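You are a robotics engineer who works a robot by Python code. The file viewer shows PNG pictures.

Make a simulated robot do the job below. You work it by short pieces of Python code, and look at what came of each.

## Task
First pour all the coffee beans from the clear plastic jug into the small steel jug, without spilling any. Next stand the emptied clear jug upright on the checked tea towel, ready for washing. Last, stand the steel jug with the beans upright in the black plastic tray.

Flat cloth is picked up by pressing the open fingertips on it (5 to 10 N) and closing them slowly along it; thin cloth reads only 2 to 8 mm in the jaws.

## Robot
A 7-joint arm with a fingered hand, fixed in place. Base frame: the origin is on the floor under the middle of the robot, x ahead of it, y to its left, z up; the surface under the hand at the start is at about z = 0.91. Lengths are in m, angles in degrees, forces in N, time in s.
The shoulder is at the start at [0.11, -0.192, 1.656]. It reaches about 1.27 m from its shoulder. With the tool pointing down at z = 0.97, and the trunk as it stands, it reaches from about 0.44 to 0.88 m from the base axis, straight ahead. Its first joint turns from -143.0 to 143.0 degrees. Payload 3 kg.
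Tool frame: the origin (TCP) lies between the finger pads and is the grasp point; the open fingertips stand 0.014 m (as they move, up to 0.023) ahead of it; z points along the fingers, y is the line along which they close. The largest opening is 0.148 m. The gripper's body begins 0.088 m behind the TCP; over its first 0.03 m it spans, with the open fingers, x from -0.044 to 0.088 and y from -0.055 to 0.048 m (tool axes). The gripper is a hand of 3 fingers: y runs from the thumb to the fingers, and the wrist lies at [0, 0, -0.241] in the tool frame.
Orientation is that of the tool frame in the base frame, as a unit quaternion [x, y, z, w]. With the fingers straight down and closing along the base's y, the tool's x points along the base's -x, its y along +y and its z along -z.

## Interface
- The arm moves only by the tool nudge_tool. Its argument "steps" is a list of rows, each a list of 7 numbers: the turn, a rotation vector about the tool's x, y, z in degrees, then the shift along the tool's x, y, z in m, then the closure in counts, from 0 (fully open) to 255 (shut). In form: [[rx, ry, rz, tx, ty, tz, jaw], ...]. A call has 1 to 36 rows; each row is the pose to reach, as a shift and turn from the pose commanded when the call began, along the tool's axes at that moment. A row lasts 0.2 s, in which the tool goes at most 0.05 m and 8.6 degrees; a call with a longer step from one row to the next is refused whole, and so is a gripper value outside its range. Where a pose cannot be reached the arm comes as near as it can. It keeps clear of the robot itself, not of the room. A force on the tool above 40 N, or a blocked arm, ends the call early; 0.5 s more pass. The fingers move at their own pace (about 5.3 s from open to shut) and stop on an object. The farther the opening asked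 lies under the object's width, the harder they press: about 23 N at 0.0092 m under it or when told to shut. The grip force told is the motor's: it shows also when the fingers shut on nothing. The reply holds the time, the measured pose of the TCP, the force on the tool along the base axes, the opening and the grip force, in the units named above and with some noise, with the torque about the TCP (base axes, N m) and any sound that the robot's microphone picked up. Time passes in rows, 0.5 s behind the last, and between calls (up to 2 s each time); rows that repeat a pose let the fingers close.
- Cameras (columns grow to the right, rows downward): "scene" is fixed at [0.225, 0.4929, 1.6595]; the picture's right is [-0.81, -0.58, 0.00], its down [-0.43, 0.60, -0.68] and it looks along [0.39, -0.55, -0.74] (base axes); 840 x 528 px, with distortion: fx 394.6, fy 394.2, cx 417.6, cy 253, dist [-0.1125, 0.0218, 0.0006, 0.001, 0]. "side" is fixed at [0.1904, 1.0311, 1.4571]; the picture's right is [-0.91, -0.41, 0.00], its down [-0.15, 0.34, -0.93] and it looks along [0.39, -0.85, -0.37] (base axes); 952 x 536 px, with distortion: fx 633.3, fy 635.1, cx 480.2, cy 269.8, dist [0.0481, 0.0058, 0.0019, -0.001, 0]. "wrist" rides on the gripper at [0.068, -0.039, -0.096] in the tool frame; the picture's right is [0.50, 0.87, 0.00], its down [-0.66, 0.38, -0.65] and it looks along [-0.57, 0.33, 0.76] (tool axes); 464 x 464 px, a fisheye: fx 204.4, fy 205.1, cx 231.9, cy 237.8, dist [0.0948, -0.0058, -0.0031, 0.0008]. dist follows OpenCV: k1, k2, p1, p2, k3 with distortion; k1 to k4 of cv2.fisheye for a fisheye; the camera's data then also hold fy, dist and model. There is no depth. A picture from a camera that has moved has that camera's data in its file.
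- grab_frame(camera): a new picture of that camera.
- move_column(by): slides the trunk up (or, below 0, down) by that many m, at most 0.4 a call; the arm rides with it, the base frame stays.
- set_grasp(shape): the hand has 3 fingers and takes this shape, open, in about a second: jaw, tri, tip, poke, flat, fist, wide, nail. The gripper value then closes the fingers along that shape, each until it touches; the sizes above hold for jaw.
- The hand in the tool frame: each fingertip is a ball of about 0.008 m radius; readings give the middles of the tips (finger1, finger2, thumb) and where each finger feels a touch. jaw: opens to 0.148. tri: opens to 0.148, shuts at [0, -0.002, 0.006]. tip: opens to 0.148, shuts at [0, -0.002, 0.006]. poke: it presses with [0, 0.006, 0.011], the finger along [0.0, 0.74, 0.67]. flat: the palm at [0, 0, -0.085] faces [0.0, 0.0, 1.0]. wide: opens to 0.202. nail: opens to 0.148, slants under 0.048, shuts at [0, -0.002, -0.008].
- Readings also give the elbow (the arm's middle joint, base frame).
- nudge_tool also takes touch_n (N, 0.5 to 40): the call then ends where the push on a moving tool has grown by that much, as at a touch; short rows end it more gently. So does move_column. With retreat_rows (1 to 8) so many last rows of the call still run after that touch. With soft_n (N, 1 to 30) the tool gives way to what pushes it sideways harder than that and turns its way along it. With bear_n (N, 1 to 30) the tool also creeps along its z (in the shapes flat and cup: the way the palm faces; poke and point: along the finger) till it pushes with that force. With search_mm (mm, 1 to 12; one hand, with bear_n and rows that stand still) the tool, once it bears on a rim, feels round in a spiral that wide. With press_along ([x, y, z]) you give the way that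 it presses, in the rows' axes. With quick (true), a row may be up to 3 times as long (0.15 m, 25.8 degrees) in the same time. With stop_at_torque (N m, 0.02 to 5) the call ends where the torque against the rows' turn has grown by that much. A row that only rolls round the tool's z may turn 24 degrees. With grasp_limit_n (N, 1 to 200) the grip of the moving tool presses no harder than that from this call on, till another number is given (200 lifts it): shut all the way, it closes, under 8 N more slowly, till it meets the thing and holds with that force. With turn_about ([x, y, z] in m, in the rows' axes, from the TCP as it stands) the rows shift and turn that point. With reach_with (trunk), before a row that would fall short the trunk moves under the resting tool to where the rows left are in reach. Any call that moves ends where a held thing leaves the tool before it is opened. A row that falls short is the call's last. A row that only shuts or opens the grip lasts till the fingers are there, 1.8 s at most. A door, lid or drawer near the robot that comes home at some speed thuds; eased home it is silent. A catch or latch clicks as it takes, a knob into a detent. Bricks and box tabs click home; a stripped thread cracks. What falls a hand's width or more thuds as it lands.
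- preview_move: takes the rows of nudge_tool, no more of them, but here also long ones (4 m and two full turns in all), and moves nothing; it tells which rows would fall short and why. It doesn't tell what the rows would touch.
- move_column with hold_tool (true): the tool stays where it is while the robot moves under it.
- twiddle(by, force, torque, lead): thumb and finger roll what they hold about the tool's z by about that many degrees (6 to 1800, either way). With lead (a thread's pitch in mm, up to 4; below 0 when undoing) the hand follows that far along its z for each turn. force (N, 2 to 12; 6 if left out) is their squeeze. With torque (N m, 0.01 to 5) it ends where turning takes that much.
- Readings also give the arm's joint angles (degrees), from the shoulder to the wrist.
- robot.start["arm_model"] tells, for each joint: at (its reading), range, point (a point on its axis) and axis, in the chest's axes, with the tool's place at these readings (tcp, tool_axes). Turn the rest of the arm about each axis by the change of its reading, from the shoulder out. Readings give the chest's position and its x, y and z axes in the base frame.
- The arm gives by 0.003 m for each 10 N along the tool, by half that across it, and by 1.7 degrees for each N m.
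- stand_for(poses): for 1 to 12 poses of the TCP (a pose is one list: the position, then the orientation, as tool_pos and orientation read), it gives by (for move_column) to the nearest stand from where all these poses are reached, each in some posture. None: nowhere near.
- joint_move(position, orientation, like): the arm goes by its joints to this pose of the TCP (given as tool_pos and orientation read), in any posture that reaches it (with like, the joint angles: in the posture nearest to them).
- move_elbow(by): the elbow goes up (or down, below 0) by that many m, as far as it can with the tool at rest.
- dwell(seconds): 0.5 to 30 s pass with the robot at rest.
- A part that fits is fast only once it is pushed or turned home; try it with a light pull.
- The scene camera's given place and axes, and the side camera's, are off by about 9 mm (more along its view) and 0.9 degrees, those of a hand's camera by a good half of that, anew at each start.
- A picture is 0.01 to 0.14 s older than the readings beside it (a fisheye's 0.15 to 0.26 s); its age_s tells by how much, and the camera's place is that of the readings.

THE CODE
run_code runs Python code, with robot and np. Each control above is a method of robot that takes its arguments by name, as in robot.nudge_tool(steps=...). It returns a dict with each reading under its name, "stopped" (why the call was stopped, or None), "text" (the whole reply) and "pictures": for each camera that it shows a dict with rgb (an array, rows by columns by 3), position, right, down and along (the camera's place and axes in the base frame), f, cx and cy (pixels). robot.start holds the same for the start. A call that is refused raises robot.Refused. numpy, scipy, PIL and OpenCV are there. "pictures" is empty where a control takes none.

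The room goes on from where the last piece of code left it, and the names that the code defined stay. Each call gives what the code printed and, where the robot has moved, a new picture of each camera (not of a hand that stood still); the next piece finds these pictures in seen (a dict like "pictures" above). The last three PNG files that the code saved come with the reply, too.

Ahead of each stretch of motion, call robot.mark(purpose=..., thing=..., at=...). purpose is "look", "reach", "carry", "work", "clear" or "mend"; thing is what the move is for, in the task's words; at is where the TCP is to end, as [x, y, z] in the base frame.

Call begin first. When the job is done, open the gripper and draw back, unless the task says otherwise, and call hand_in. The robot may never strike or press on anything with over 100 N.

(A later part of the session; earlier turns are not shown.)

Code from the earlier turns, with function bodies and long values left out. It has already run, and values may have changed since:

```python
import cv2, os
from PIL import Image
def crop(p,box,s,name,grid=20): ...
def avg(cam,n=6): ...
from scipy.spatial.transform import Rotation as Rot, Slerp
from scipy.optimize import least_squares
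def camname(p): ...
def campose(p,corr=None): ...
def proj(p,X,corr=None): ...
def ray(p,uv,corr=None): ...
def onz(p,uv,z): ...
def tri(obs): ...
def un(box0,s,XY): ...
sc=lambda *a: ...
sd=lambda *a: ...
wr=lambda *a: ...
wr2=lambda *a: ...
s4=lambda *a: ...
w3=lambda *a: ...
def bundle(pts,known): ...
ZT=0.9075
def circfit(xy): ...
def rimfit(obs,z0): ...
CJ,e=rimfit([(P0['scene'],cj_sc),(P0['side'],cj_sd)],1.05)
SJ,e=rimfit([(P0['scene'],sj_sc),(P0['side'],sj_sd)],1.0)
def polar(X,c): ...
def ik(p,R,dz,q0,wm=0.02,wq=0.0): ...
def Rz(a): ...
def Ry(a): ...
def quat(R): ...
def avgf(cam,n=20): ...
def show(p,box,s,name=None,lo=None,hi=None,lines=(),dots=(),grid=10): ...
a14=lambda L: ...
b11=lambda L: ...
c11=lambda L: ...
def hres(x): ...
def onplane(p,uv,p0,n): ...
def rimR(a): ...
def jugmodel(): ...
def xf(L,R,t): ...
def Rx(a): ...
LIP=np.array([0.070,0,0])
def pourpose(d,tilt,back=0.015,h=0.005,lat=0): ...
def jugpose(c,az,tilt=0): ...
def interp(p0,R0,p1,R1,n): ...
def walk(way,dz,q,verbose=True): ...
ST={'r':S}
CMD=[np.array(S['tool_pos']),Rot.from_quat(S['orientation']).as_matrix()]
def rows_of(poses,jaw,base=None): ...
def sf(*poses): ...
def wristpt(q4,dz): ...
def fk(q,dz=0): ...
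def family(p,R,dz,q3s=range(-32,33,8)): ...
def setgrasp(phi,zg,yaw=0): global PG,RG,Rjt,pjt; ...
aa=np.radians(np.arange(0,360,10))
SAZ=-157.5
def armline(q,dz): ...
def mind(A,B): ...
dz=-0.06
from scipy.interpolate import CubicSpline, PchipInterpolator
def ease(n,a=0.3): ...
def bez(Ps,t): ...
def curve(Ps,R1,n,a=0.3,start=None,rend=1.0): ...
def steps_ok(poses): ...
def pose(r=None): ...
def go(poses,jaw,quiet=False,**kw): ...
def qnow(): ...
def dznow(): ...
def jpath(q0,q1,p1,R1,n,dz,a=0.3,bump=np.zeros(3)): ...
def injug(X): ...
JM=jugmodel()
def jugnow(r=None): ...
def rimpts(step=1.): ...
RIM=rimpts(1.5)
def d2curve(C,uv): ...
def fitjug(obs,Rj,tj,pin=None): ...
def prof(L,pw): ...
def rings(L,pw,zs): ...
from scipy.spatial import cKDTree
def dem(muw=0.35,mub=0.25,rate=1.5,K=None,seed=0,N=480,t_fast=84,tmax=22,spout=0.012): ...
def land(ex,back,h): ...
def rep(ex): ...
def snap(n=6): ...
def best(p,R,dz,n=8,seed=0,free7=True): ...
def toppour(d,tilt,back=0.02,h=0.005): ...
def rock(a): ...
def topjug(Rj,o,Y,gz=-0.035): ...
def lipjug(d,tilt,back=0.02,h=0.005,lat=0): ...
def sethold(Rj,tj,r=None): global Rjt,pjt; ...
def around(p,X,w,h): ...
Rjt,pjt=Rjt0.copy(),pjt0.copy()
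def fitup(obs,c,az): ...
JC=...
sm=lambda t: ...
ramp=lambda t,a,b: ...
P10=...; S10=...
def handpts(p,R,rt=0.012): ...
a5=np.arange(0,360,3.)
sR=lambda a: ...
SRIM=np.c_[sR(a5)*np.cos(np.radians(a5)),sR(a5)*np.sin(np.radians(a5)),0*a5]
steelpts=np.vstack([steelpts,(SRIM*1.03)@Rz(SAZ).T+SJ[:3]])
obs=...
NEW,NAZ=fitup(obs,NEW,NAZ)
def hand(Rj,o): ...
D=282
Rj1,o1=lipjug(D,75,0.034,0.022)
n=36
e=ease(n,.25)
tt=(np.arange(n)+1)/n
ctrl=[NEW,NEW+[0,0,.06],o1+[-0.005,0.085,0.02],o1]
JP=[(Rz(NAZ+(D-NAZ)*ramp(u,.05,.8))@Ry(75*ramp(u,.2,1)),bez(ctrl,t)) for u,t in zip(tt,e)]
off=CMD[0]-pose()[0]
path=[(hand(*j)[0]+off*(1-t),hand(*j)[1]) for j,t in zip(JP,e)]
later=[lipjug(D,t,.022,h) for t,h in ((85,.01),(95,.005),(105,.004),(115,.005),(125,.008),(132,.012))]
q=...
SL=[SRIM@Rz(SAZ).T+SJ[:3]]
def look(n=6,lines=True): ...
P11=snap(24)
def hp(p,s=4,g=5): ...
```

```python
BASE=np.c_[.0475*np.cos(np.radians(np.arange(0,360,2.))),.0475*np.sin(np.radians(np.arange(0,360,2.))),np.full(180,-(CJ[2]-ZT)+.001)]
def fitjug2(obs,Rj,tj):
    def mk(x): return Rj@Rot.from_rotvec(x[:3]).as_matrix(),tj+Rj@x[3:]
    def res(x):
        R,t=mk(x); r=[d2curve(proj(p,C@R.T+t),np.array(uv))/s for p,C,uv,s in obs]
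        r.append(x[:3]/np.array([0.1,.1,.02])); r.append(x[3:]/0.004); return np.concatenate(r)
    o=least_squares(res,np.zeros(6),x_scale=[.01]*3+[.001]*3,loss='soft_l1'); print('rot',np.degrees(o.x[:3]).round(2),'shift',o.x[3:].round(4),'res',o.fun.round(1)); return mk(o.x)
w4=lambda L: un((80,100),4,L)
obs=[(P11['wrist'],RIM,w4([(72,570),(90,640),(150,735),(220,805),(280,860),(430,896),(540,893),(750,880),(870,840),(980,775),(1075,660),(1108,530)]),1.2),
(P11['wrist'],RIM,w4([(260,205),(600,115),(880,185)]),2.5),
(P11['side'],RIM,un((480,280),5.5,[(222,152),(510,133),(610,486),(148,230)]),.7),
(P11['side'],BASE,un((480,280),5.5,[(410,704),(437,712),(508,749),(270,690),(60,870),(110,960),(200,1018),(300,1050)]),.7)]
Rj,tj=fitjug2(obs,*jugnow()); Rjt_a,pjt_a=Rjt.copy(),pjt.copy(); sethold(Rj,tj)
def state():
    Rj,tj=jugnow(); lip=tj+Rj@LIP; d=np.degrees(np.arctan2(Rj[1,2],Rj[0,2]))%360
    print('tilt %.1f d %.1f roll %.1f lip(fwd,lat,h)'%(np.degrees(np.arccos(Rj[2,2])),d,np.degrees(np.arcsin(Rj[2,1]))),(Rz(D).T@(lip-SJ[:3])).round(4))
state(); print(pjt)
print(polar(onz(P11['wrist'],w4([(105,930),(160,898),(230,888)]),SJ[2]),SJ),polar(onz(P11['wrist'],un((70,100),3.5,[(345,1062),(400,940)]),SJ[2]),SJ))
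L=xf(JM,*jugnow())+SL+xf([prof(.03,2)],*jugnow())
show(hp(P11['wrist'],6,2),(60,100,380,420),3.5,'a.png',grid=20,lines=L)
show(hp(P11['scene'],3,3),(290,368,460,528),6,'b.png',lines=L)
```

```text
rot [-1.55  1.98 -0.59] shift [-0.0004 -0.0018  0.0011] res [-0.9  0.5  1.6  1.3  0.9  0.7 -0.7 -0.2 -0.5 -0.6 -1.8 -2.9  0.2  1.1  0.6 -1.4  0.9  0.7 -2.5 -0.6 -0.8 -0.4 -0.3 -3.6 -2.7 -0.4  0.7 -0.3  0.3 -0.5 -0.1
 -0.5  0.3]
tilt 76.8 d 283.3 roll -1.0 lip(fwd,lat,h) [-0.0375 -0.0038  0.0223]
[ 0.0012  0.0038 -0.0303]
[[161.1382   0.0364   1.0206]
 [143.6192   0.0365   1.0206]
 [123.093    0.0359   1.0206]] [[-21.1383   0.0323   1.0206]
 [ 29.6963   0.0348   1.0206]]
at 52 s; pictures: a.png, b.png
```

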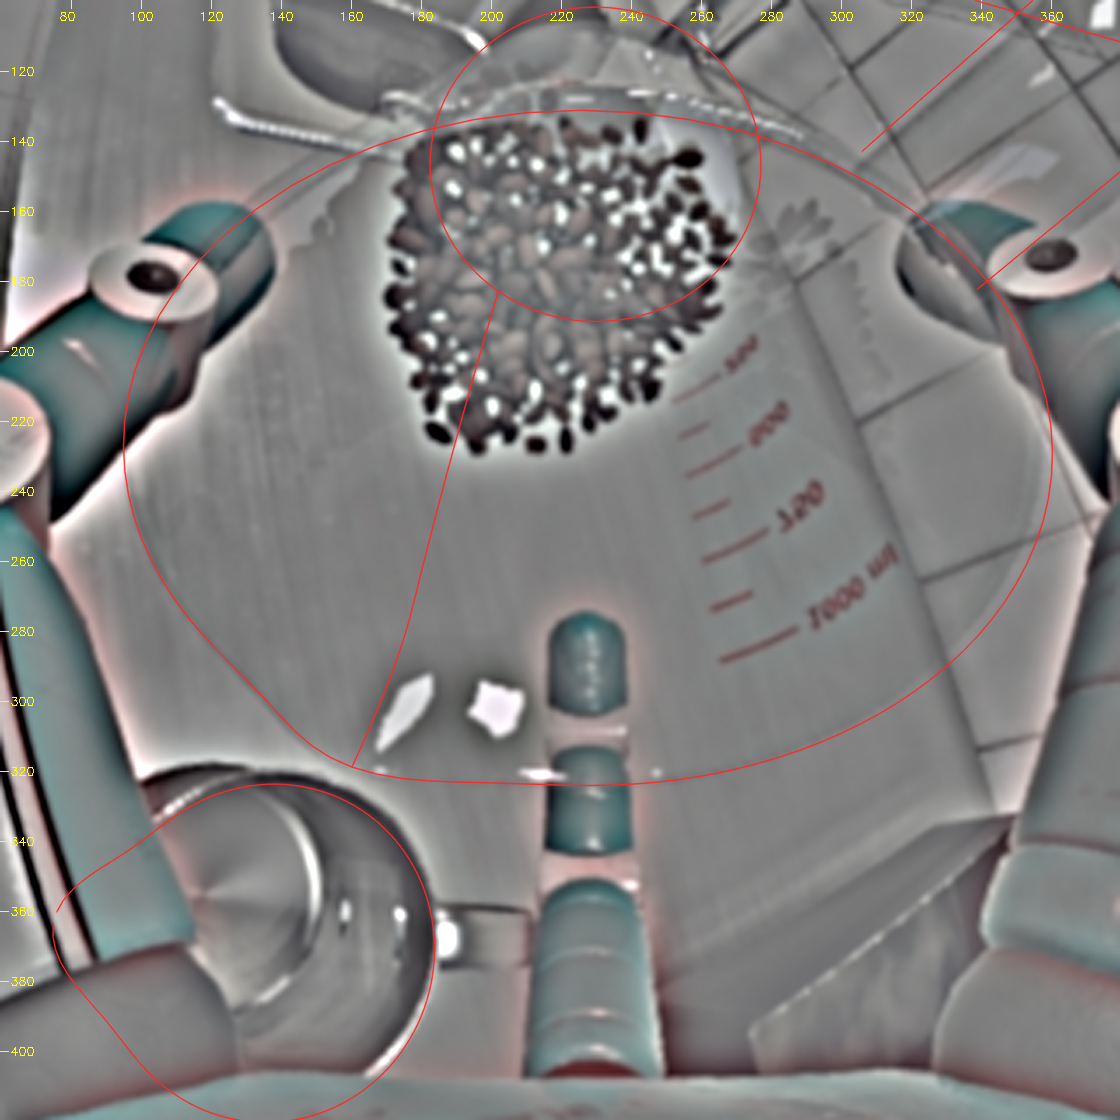

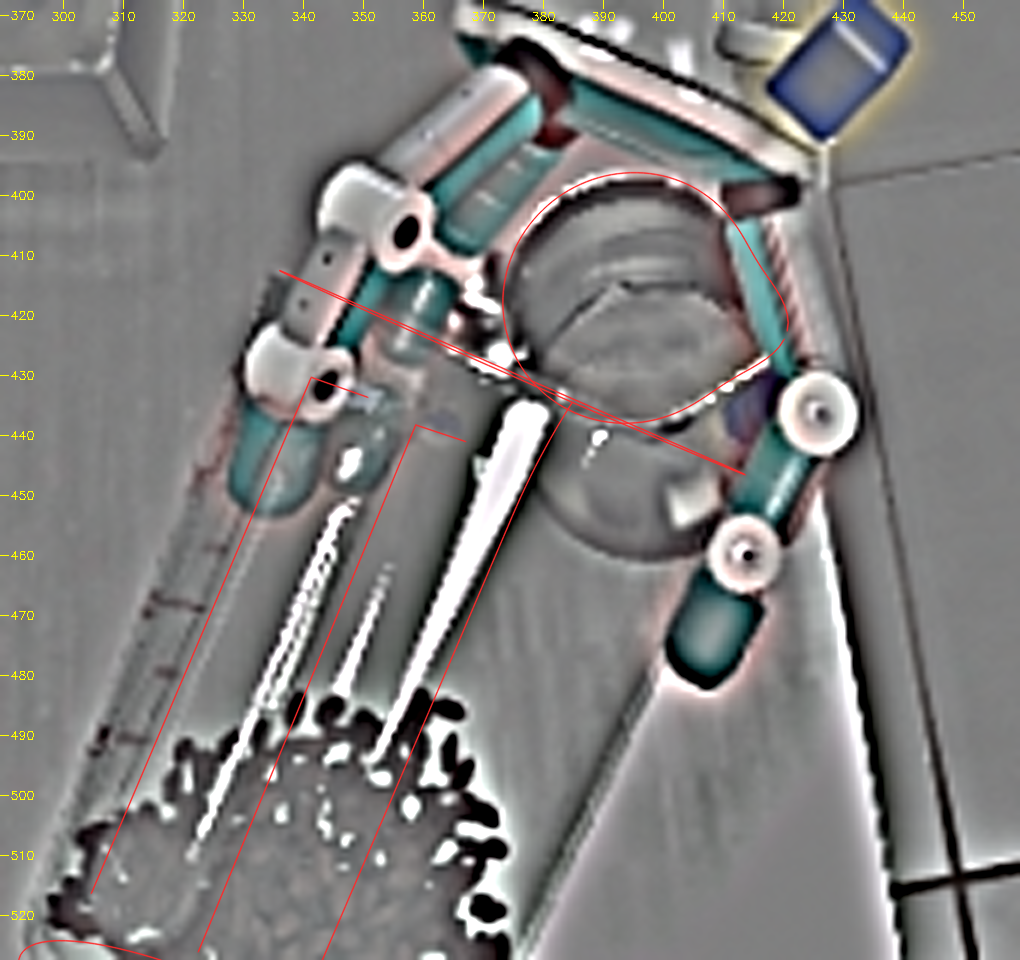

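```python
def clear(t,b,h,lat):
    Rj_,o_=lipjug(D,t,b,h,lat); p_,R_=hand(Rj_,o_)
    return mind(JC[:1300]@Rj_.T+o_,steelpts[-130:])-0.001,mind(handpts(p_,R_,.062),steelpts)-.0095
for t in (84,90,96,102,108,114,120,126,132):
    print(t,[(h,*np.round(np.array(clear(t,.0215,h,0.000))*1000).tolist()) for h in (-0.006,-0.003,0,0.003,0.006,0.009,0.012)])
```

```text
84 [(-0.006, 0.0, 7.0), (-0.003, 3.0, 9.0), (0, 6.0, 12.0), (0.003, 8.0, 14.0), (0.006, 11.0, 17.0), (0.009, 14.0, 20.0), (0.012, 16.0, 22.0)]
90 [(-0.006, 2.0, 6.0), (-0.003, 4.0, 8.0), (0, 7.0, 10.0), (0.003, 10.0, 13.0), (0.006, 12.0, 15.0), (0.009, 14.0, 18.0), (0.012, 17.0, 21.0)]
96 [(-0.006, 3.0, 5.0), (-0.003, 6.0, 6.0), (0, 8.0, 9.0), (0.003, 11.0, 11.0), (0.006, 13.0, 13.0), (0.009, 15.0, 16.0), (0.012, 17.0, 19.0)]
102 [(-0.006, 5.0, 3.0), (-0.003, 7.0, 5.0), (0, 9.0, 7.0), (0.003, 11.0, 9.0), (0.006, 13.0, 11.0), (0.009, 15.0, 14.0), (0.012, 17.0, 16.0)]
108 [(-0.006, 6.0, 1.0), (-0.003, 8.0, 3.0), (0, 10.0, 5.0), (0.003, 12.0, 7.0), (0.006, 14.0, 9.0), (0.009, 15.0, 12.0), (0.012, 17.0, 14.0)]
114 [(-0.006, 8.0, 0.0), (-0.003, 10.0, 1.0), (0, 11.0, 3.0), (0.003, 13.0, 5.0), (0.006, 14.0, 7.0), (0.009, 15.0, 9.0), (0.012, 17.0, 12.0)]
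120 [(-0.006, 9.0, 1.0), (-0.003, 11.0, 0.0), (0, 12.0, 1.0), (0.003, 13.0, 2.0), (0.006, 14.0, 4.0), (0.009, 15.0, 6.0), (0.012, 17.0, 9.0)]
126 [(-0.006, 9.0, 2.0), (-0.003, 11.0, 1.0), (0, 12.0, 0.0), (0.003, 13.0, 1.0), (0.006, 14.0, 2.0), (0.009, 15.0, 4.0), (0.012, 17.0, 6.0)]
132 [(-0.006, 8.0, 3.0), (-0.003, 10.0, 3.0), (0, 12.0, 1.0), (0.003, 13.0, 0.0), (0.006, 14.0, 0.0), (0.009, 15.0, 1.0), (0.012, 17.0, 3.0)]
at 52 s; pictures: none, as the robot has not moved
```

```python
hof=PchipInterpolator([80,87,92,97,102,108,114,120,126,132],[.006,.002,.0005,0,0,.001,.0035,.007,.011,.016])
BACK=0.022; LAT=-0.0005
def ppose(t): 
    p_,R_=hand(*lipjug(D,t,BACK,float(hof(t)),LAT)); return p_+OFF,R_
OFF=CMD[0]-pose()[0]; print(OFF)
p1,R1=ppose(87)
path=curve([(CMD[0]+p1)/2+[0,0,.004],p1],R1,14,a=0.4)
print(robot.preview_move(steps=rows_of(path+[ppose(t) for t in range(90,131,5)],85))['text'])
robot.mark(purpose='work',thing='coffee beans',at=p1.round(4).tolist())
r=go(path,85); state()
def look(n=6,lines=True):
    P=snap(n); L=xf(JM[:1],*jugnow())+SL if lines else []
    show(P['wrist'],(70,120,310,420),3.5,'a.png',0,210,lines=L,grid=20)
    a=show(P['scene'],(320,368,450,528),6,None,0,230,lines=L)
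    b=show(P['side'],(485,290,635,482),5,None,0,180,lines=L); Image.fromarray(np.hstack([a,b])).save('b.png')
    return P
P12=look(); S12=ST['r']
```

```text
[ 0.0013 -0.0021 -0.0001]
every row is in reach
fingertips at the last pose, as now bent (base frame): [[0.426, 0.319, 1.156], [0.43, 0.388, 1.073], [0.336, 0.346, 1.103]]
time_s: 55.9
tool_pos: [0.3881, 0.3997, 1.0893]
orientation: [0.423, 0.605, 0.476, -0.478]
ft_force: [-0.2, -0.3, -1.9]
torque: [-0.13, -0.04, -0.01]
gripper_width: 0.1109
grasp_force: 15.4
shape: jaw
fingertips: [[0.0538, 0.0308, 0.0056], [-0.0544, 0.0304, 0.0066], [0.0002, -0.0636, 0.0067]]
touch: [[0.0491, 0.029, 0.0059], [-0.0488, 0.0272, 0.0069], [-0.0003, -0.0591, -0.0197]]
joint angles: [-49.6, 1.4, 14.4, 27.7, 91.0, -15.9, 26.4]
elbow: [0.3389, -0.1087, 1.0311]
joints allow a turn about the tool's z of: [170.0, -190.0]
trunk travel left (down, up): [-0.714, 0.176]
chest position: [0.0015, -0.0006, 1.5124]
chest axes: [[1.0, 0.0, -0.001], [0.0, 1.0, 0.0006], [0.001, -0.0006, 1.0]]
stopped None err mm [-0.   1.4 -0.2] deg [-0.24  0.15 -0.17]
tilt 86.8 d 281.8 roll -0.2 lip(fwd,lat,h) [-0.0209  0.0003  0.0017]
at 56 s; pictures: scene, wrist, side, a.png, b.png
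```

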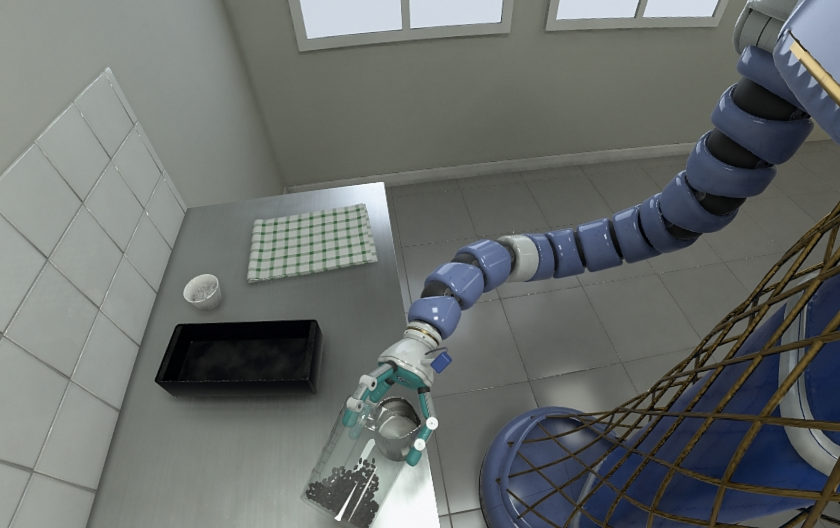

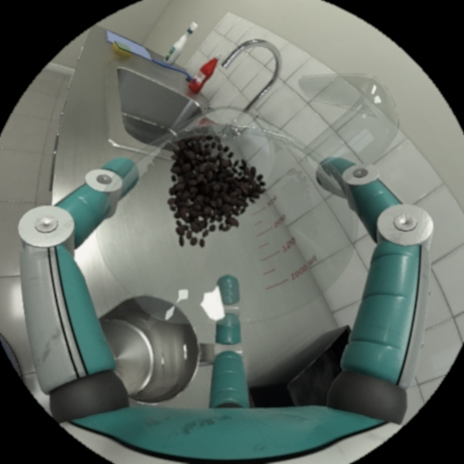

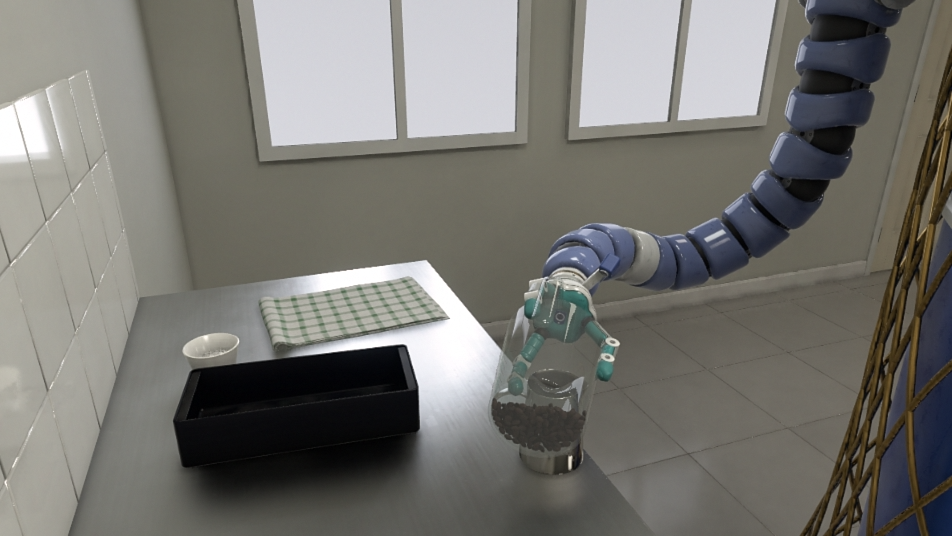

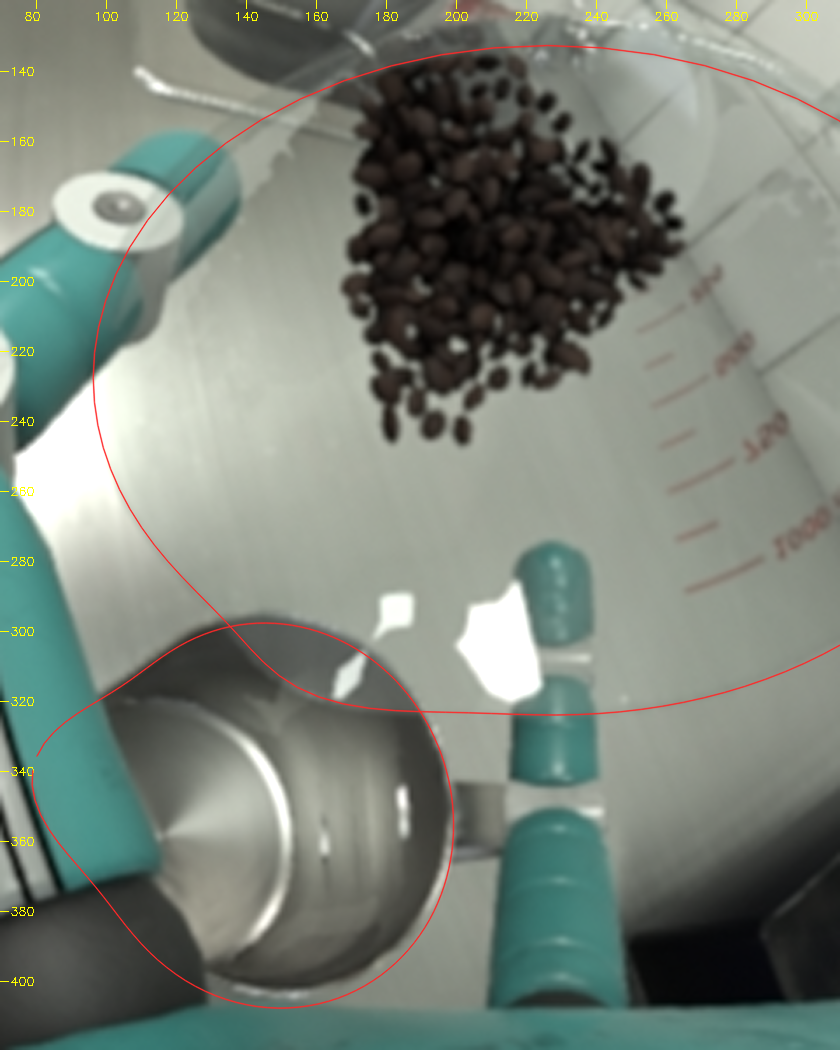

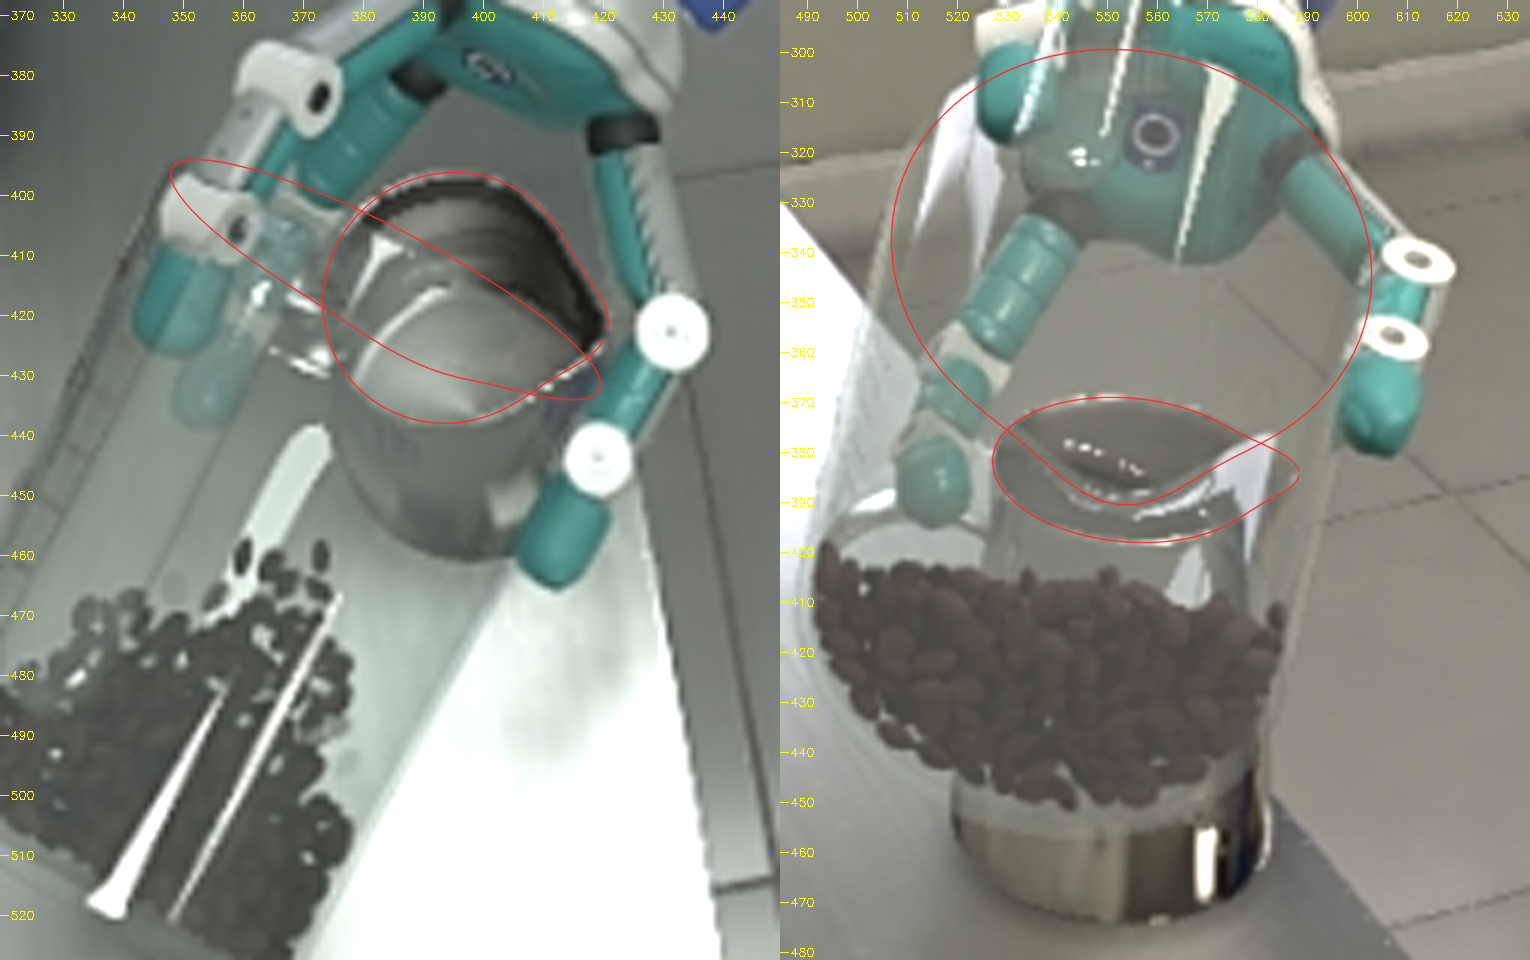

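```python
def wallhit(p,uv,r=None,inset=0.005):
    Rj_,tj_=jugnow(r); t,V=ray(p,uv); out=[]
    for v in V:
        s=np.arange(0.05,1.0,0.0005); X=(t+s[:,None]*v-tj_)@Rj_; ins=(np.hypot(X[:,0],X[:,1])<0.058+0.0672*X[:,2]-inset)&(X[:,2]>-.143)&(X[:,2]<0)
        out.append(X[np.nonzero(ins)[0][-1]] if ins.any() else [np.nan]*3)
    return np.array(out)
print(wallhit(P12['wrist'],un((70,120),3.5,[(392,425),(433,425),(463,428),(445,370),(570,358),(563,122),(608,155),(672,225),(510,65),(355,285)])))
src='''
def dem2(muw=0.35,mub=0.25,sched=((0,20),(.4,30),(2.4,77),(4.4,87)),seed=0,N=400,r0=0.0036,spout=0.012,snaps=()):
    rg=np.random.default_rng(seed); rad=r0*rg.uniform(.93,1.07,N); m=0.055/N; k=50.; dt=3.5e-4; cn=0.5*np.sqrt(k*m); H=0.146; sched=np.array(sched); snaps=list(snaps); SN=[]
    g=np.mgrid[-6:7,-6:7,0:12].reshape(3,-1).T*r0*2.2; g=g[np.hypot(g[:,0],g[:,1])<0.042]; g=g[np.argsort(g[:,2],kind='stable')][:N]
    X=g+[0,0,-H+.005]+rg.normal(0,2e-4,(N,3)); V=rg.normal(0,.1,(N,3)); alive=np.ones(N,bool); Sw=np.zeros((N,3)); Sb=np.zeros((N,3))
    keys=np.zeros(0,int); Sp=np.zeros((0,3)); ex=[]; t=0; it=0
    def fr(n,ov,vr,Sx,mu):
        vn=(vr*n).sum(1); fn=np.maximum(0,k*ov-cn*vn)*(ov>0); vt=vr-vn[:,None]*n
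        Sx=Sx+vt*dt; Sx-=(Sx*n).sum(1)[:,None]*n; ft=-0.6*k*Sx-0.3*cn*vt; a=np.sqrt((ft*ft).sum(1))+1e-15; s=np.minimum(1,mu*fn/a)[:,None]
        return fn[:,None]*n+ft*s,Sx*s
    while t<sched[-1,0] and alive.any():
        if it%5==0:
            pr=cKDTree(X).query_pairs(r0*2.14+.0012,output_type='ndarray'); kk=pr[:,0]*N+pr[:,1]; o=np.argsort(kk); pr=pr[o]; kk=kk[o]; Sn=np.zeros((len(kk),3))
            if len(keys): ix=np.minimum(np.searchsorted(keys,kk),len(keys)-1); ok=keys[ix]==kk; Sn[ok]=Sp[ix[ok]]
            keys,Sp=kk,Sn; I,J=pr.T; rs=rad[I]+rad[J]
        th=np.radians(np.interp(t,*sched.T)); gv=9.81*np.array([np.sin(th),0,-np.cos(th)])
        if snaps and np.degrees(th)>=snaps[0]: SN.append(X[alive].copy()); snaps.pop(0)
        F=np.tile(m*gv,(N,1))
        d=X[I]-X[J]; L=np.sqrt((d*d).sum(1)); f,Sp=fr(d/L[:,None],rs-L,V[I]-V[J],Sp,mub)
        for c in range(3): F[:,c]+=np.bincount(I,f[:,c],N)-np.bincount(J,f[:,c],N)
        r=np.hypot(X[:,0],X[:,1]); a=np.arctan2(X[:,1],X[:,0]); u=np.clip(1+X[:,2]/.03,0,1.1); e=spout*np.exp(-(a/.314)**2)
        Rw=0.0568+0.0672*X[:,2]+e*u*u; dz_=0.0672+e*2*u/.03; dth=-2*a/.314**2*e*u*u/Rw; ca,sa=X[:,0]/r,X[:,1]/r
        n=np.stack([-ca-dth*sa,-sa+dth*ca,dz_],1); nn=np.sqrt((n*n).sum(1))
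        f,Sw=fr(n/nn[:,None],(rad-(Rw-r)/nn)*alive,V,Sw,muw); F+=f
        f,Sb=fr(np.tile([0,0,1.],(N,1)),rad-(X[:,2]+H),V,Sb,muw); F+=f
        V+=F*(dt/m); V[~alive]=0; X+=V*dt; t+=dt; it+=1
        for i in np.nonzero(alive&(X[:,2]>0.001))[0]:
            R=Ry(np.degrees(th)); ex.append([t,np.degrees(th),0,*(R@(X[i]-LIP)),*(R@V[i])]); alive[i]=False; X[i]=[0.01,0,1+i*.1]
    return np.array(ex),SN
'''
exec(src)
for muw,mub in ((.25,.5),(.35,.25),(.3,.4),(.45,.35),(.45,.5)):
    _,SN=dem2(muw,mub,snaps=(76.8,86.9))
    print(muw,mub,[('toe',np.sort(X[:,2])[[-2,-12]].round(3).tolist(),'top x',np.sort(X[:,0])[3].round(3).item()) for X in SN])
```

```text
[[ 0.049  -0.0054 -0.0537]
 [ 0.0486  0.004  -0.0596]
 [ 0.0474  0.0111 -0.0624]
 [ 0.0474  0.0038 -0.0777]
 [ 0.0336  0.0322 -0.092 ]
 [ 0.0003  0.0014 -0.1427]
 [-0.0005  0.0179 -0.1426]
 [ 0.0007  0.044  -0.1331]
 [-0.0031 -0.0203 -0.1428]
 [ 0.0399 -0.026  -0.0777]]
0.25 0.5 [('toe', [-0.112, -0.117], 'top x', -0.031), ('toe', [-0.091, -0.106], 'top x', -0.028)]
0.35 0.25 [('toe', [-0.105, -0.111], 'top x', -0.028), ('toe', [-0.092, -0.102], 'top x', -0.025)]
0.3 0.4 [('toe', [-0.111, -0.119], 'top x', -0.033), ('toe', [-0.1, -0.109], 'top x', -0.031)]
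0.45 0.35 [('toe', [-0.104, -0.113], 'top x', -0.029), ('toe', [-0.103, -0.109], 'top x', -0.029)]
0.45 0.5 [('toe', [-0.114, -0.118], 'top x', -0.031), ('toe', [-0.102, -0.109], 'top x', -0.029)]
at 56 s; pictures: none, as the robot has not moved
```

```python
for muw,mub in ((.3,.08),(.15,.15),(.22,.12)):
    ex,SN=dem2(muw,mub,sched=((0,20),(.4,30),(2.4,77),(4.4,87),(24.4,117)),snaps=(76.8,87.5,92,95))
    print(muw,mub,[('toe',np.sort(X[:,2])[[-2,-12]].round(3).tolist(),'top x',np.sort(X[:,0])[3].round(3).item()) for X in SN if len(X)>12]); rep(ex)
```

```text
0.3 0.08 [('toe', [-0.092, -0.1], 'top x', -0.034), ('toe', [-0.069, -0.079], 'top x', -0.009), ('toe', [-0.045, -0.062], 'top x', -0.004), ('toe', [-0.012, -0.033], 'top x', 0.018)]
 n 400 tilt 1/10/50/90/100% [ 95.   96.7 100.8 104.  105.2] da [0. 0.] peak/s 95 |y| max [0.0076 0.0093 0.0098] vx max 0.37
   h 0 [(0.005, 0, 0.009), (0.012, 0, 0.01), (0.018, 0, 0.014), (0.025, 0, 0.021)]
   h 0.008 [(0.005, 0, 0.011), (0.012, 0, 0.009), (0.018, 0, 0.011), (0.025, 0, 0.017)]
0.15 0.15 [('toe', [-0.091, -0.098], 'top x', -0.027), ('toe', [-0.044, -0.059], 'top x', -0.027), ('toe', [-0.008, -0.031], 'top x', -0.027), ('toe', [-0.005, -0.031], 'top x', -0.023)]
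 n 400 tilt 1/10/50/90/100% [90.1 92.  95.1 96.4 97.5] da [0. 0.] peak/s 320 |y| max [0.0124 0.0145 0.0157] vx max 0.5
   h 0 [(0.005, 0, 0.017), (0.012, 0, 0.015), (0.018, 0, 0.015), (0.025, 0, 0.021)]
   h 0.008 [(0.005, 0, 0.021), (0.012, 0, 0.016), (0.018, 0, 0.014), (0.025, 0, 0.016)]
0.22 0.12 [('toe', [-0.087, -0.095], 'top x', -0.026), ('toe', [-0.062, -0.074], 'top x', -0.026), ('toe', [-0.043, -0.054], 'top x', -0.026), ('toe', [-0.001, -0.013], 'top x', 0.026)]
 n 400 tilt 1/10/50/90/100% [ 93.4  94.9  97.  100.  101.2] da [0. 0.] peak/s 225 |y| max [0.0123 0.0136 0.0143] vx max 0.45
   h 0 [(0.005, 0, 0.014), (0.012, 0, 0.013), (0.018, 0, 0.015), (0.025, 0, 0.021)]
   h 0.008 [(0.005, 0, 0.016), (0.012, 0, 0.012), (0.018, 0, 0.012), (0.025, 0, 0.017)]
at 56 s; pictures: none, as the robot has not moved
```

```python
TILT=87
def pour(t1,n):
    global TILT
    path=[ppose(TILT+(t1-TILT)*u) for u in ease(n,.12)]
    robot.mark(purpose='work',thing='coffee beans',at=path[-1][0].round(4).tolist())
    r=go(path,85); TILT=t1; state(); return r
r=pour(96,32)
P13=look(4)
```

```text
time_s: 63.5
tool_pos: [0.3896, 0.3891, 1.0911]
orientation: [0.393, 0.56, 0.514, -0.518]
ft_force: [-0.6, -0.2, -1.5]
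torque: [-0.14, -0.04, 0.0]
gripper_width: 0.1114
grasp_force: 16.6
shape: jaw
fingertips: [[0.0529, 0.032, 0.006], [-0.0544, 0.0304, 0.0066], [0.0001, -0.0625, 0.0068]]
touch: [[0.048, 0.0297, 0.0058], [-0.0492, 0.0279, 0.0067], [0.0007, -0.0583, -0.0198]]
joint angles: [-44.3, 1.0, 7.6, 26.5, 96.4, -17.5, 10.4]
elbow: [0.2981, -0.1012, 0.9973]
joints allow a turn about the tool's z of: [190.0, -180.0]
trunk travel left (down, up): [-0.714, 0.176]
chest position: [0.0014, -0.0006, 1.5124]
chest axes: [[1.0, 0.0, -0.0009], [0.0, 1.0, 0.0006], [0.0009, -0.0006, 1.0]]
stopped None err mm [-0.8  1.5 -0.9] deg [-0.37  0.06 -0.15]
tilt 95.7 d 281.8 roll -0.1 lip(fwd,lat,h) [-0.0209 -0.0004 -0.0009]
at 64 s; pictures: scene, wrist, side, a.png, b.png
```

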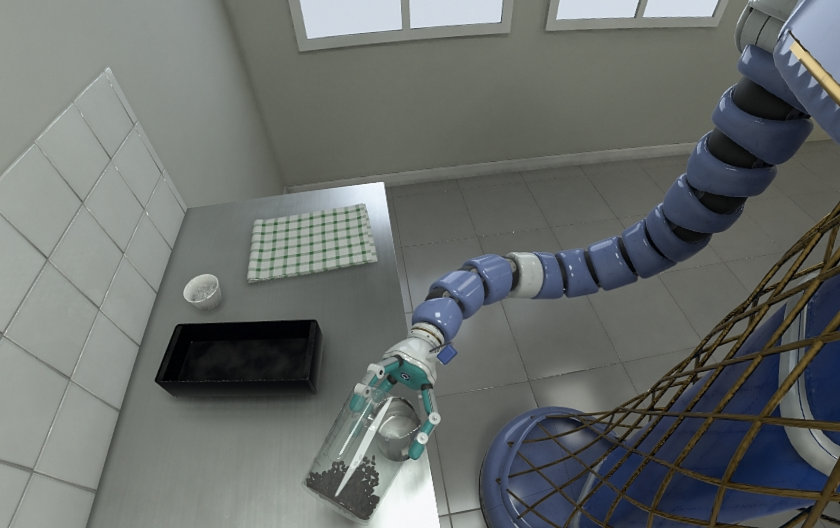

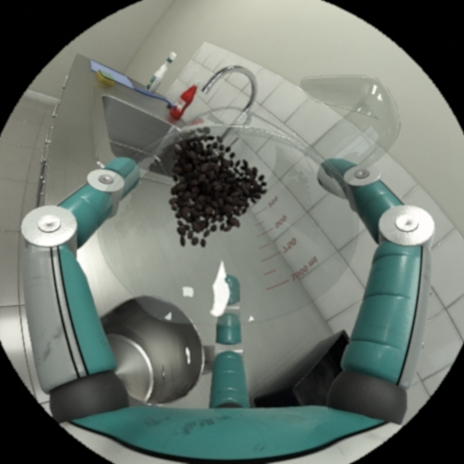

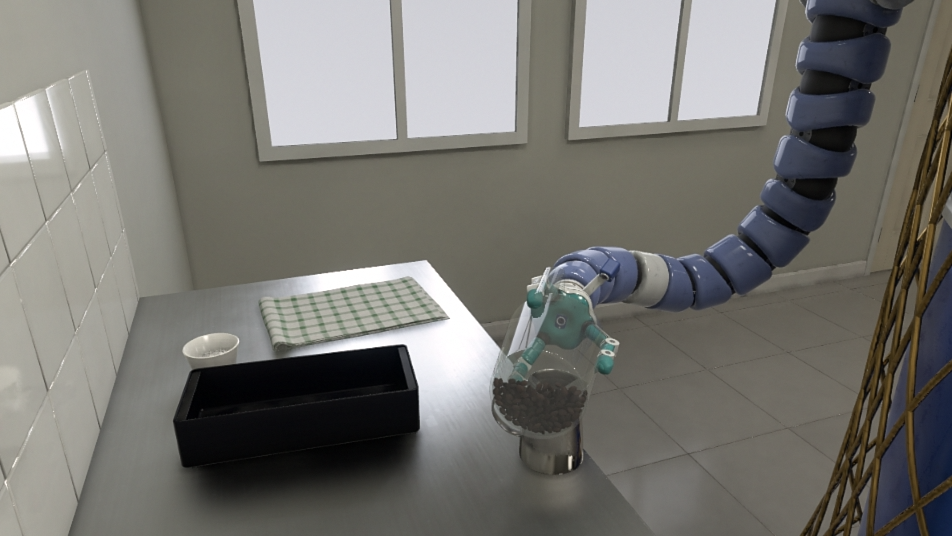

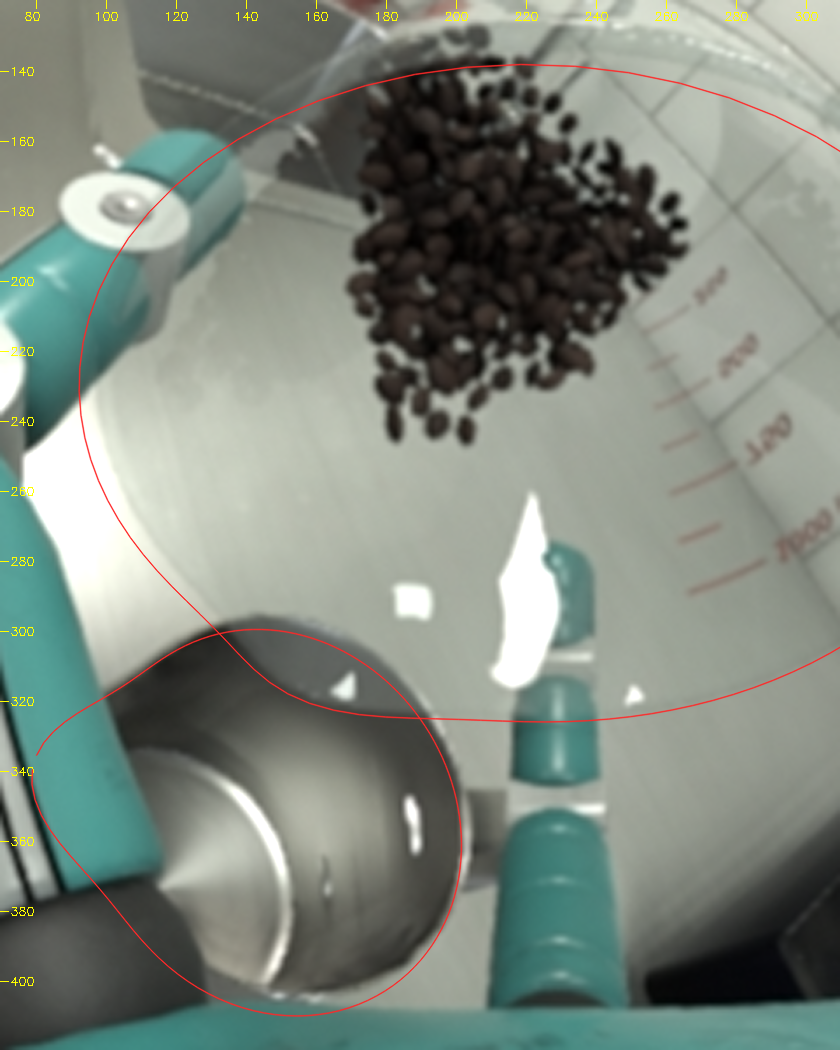

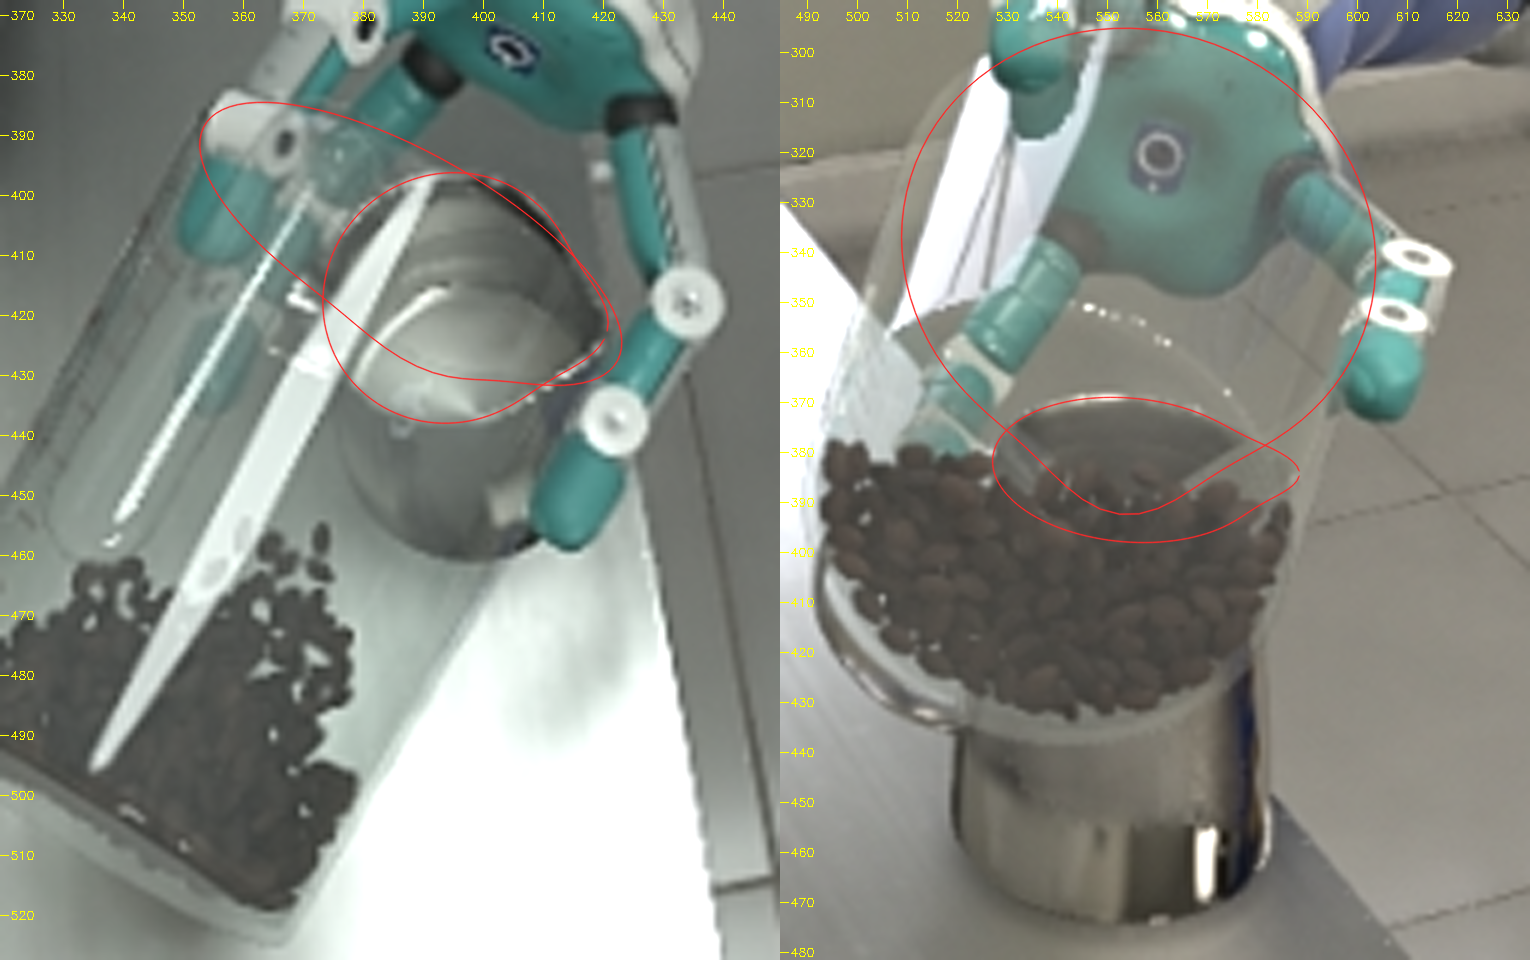

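```python
for muw,mub,t1 in ((.3,.08,100),(.3,.08,107),(.4,.1,110),(.5,.1,117)):
    ex,SN=dem2(muw,mub,sched=((0,20),(.4,30),(1.6,77),(2.6,91),(3.2,91),(3.21,t1),(6,t1)),snaps=(92,))
    print(muw,mub,t1,[('toe',np.sort(X[:,2])[[-2,-12]].round(3).tolist(),'top x',np.sort(X[:,0])[3].round(3).item()) for X in SN if len(X)>12])
    if len(ex)>10: rep(ex)
a=show(P12['wrist'],(160,125,275,255),5,None,0,120); b=show(P13['wrist'],(161,125,276,255),5,None,0,120); Image.fromarray(np.hstack([a,b])).save('a.png')
```

```text
0.3 0.08 100 [('toe', [-0.041, -0.053], 'top x', 0.009)]
 n 252 tilt 1/10/50/90/100% [100. 100. 100. 100. 100.] da [0. 0.] peak/s 355 |y| max [0.015  0.0178 0.0189] vx max 0.45
   h 0 [(0.005, 0, 0.019), (0.012, 0, 0.017), (0.018, 0, 0.016), (0.025, 0, 0.021)]
   h 0.008 [(0.005, 0, 0.021), (0.012, 0, 0.017), (0.018, 0, 0.015), (0.025, 0, 0.018)]
0.3 0.08 107 [('toe', [-0.041, -0.053], 'top x', 0.009)]
 n 400 tilt 1/10/50/90/100% [107. 107. 107. 107. 107.] da [0. 0.] peak/s 795 |y| max [0.0217 0.024  0.0247] vx max 0.58
   h 0 [(0.005, 0, 0.031), (0.012, 0, 0.026), (0.018, 0, 0.024), (0.025, 0, 0.022)]
   h 0.008 [(0.005, 2, 0.035), (0.012, 0, 0.03), (0.018, 0, 0.026), (0.025, 0, 0.023)]
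0.4 0.1 110 [('toe', [-0.046, -0.063], 'top x', 0.008)]
 n 400 tilt 1/10/50/90/100% [110. 110. 110. 110. 110.] da [0. 0.] peak/s 640 |y| max [0.0207 0.0219 0.0237] vx max 0.59
   h 0 [(0.005, 0, 0.028), (0.012, 0, 0.023), (0.018, 0, 0.021), (0.025, 0, 0.021)]
   h 0.008 [(0.005, 0, 0.031), (0.012, 0, 0.026), (0.018, 0, 0.022), (0.025, 0, 0.02)]
0.5 0.1 117 [('toe', [-0.073, -0.083], 'top x', 0.001)]
 n 400 tilt 1/10/50/90/100% [117. 117. 117. 117. 117.] da [0. 0.] peak/s 1000 |y| max [0.0226 0.0258 0.0264] vx max 0.69
   h 0 [(0.005, 2, 0.034), (0.012, 0, 0.029), (0.018, 0, 0.025), (0.025, 0, 0.023)]
   h 0.008 [(0.005, 9, 0.038), (0.012, 1, 0.033), (0.018, 0, 0.028), (0.025, 0, 0.024)]
at 64 s; pictures: a.png
```

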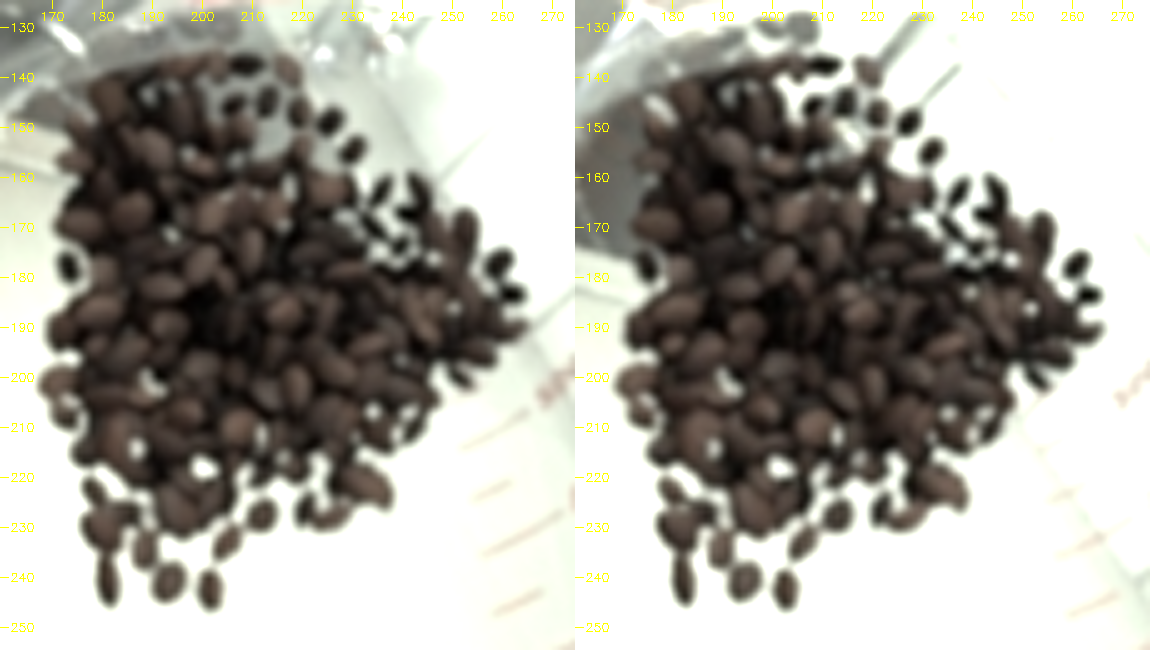

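```python
BACK=0.0232; OFF=np.array([0.0010,-0.0017,0.0003])
r=pour(101,24)
P14=look(4)
```

```text
time_s: 69.0
tool_pos: [0.3915, 0.3852, 1.0937]
orientation: [-0.374, -0.532, -0.534, 0.541]
ft_force: [-0.2, 0.2, -2.1]
torque: [-0.1, 0.0, 0.03]
gripper_width: 0.1109
grasp_force: 16.2
shape: jaw
fingertips: [[0.0538, 0.0311, 0.0051], [-0.0544, 0.0304, 0.0066], [0.0001, -0.0625, 0.0068]]
touch: [[0.0489, 0.0289, 0.0061], [-0.0492, 0.0286, 0.0079], [0.0009, -0.0581, -0.0199]]
joint angles: [-41.0, 0.9, 3.7, 25.5, 99.0, -18.9, 1.8]
elbow: [0.2756, -0.0896, 0.9856]
joints allow a turn about the tool's z of: [200.0, -170.0]
trunk travel left (down, up): [-0.714, 0.176]
chest position: [0.0014, -0.0006, 1.5124]
chest axes: [[1.0, 0.0, -0.0008], [0.0, 1.0, 0.0005], [0.0008, -0.0005, 1.0]]
stopped None err mm [ 0.3  2.2 -0.5] deg [-0.16  0.14 -0.01]
tilt 100.9 d 282.0 roll -0.2 lip(fwd,lat,h) [-0.0233  0.0007 -0.0001]
at 69 s; pictures: scene, wrist, side, a.png, b.png
```

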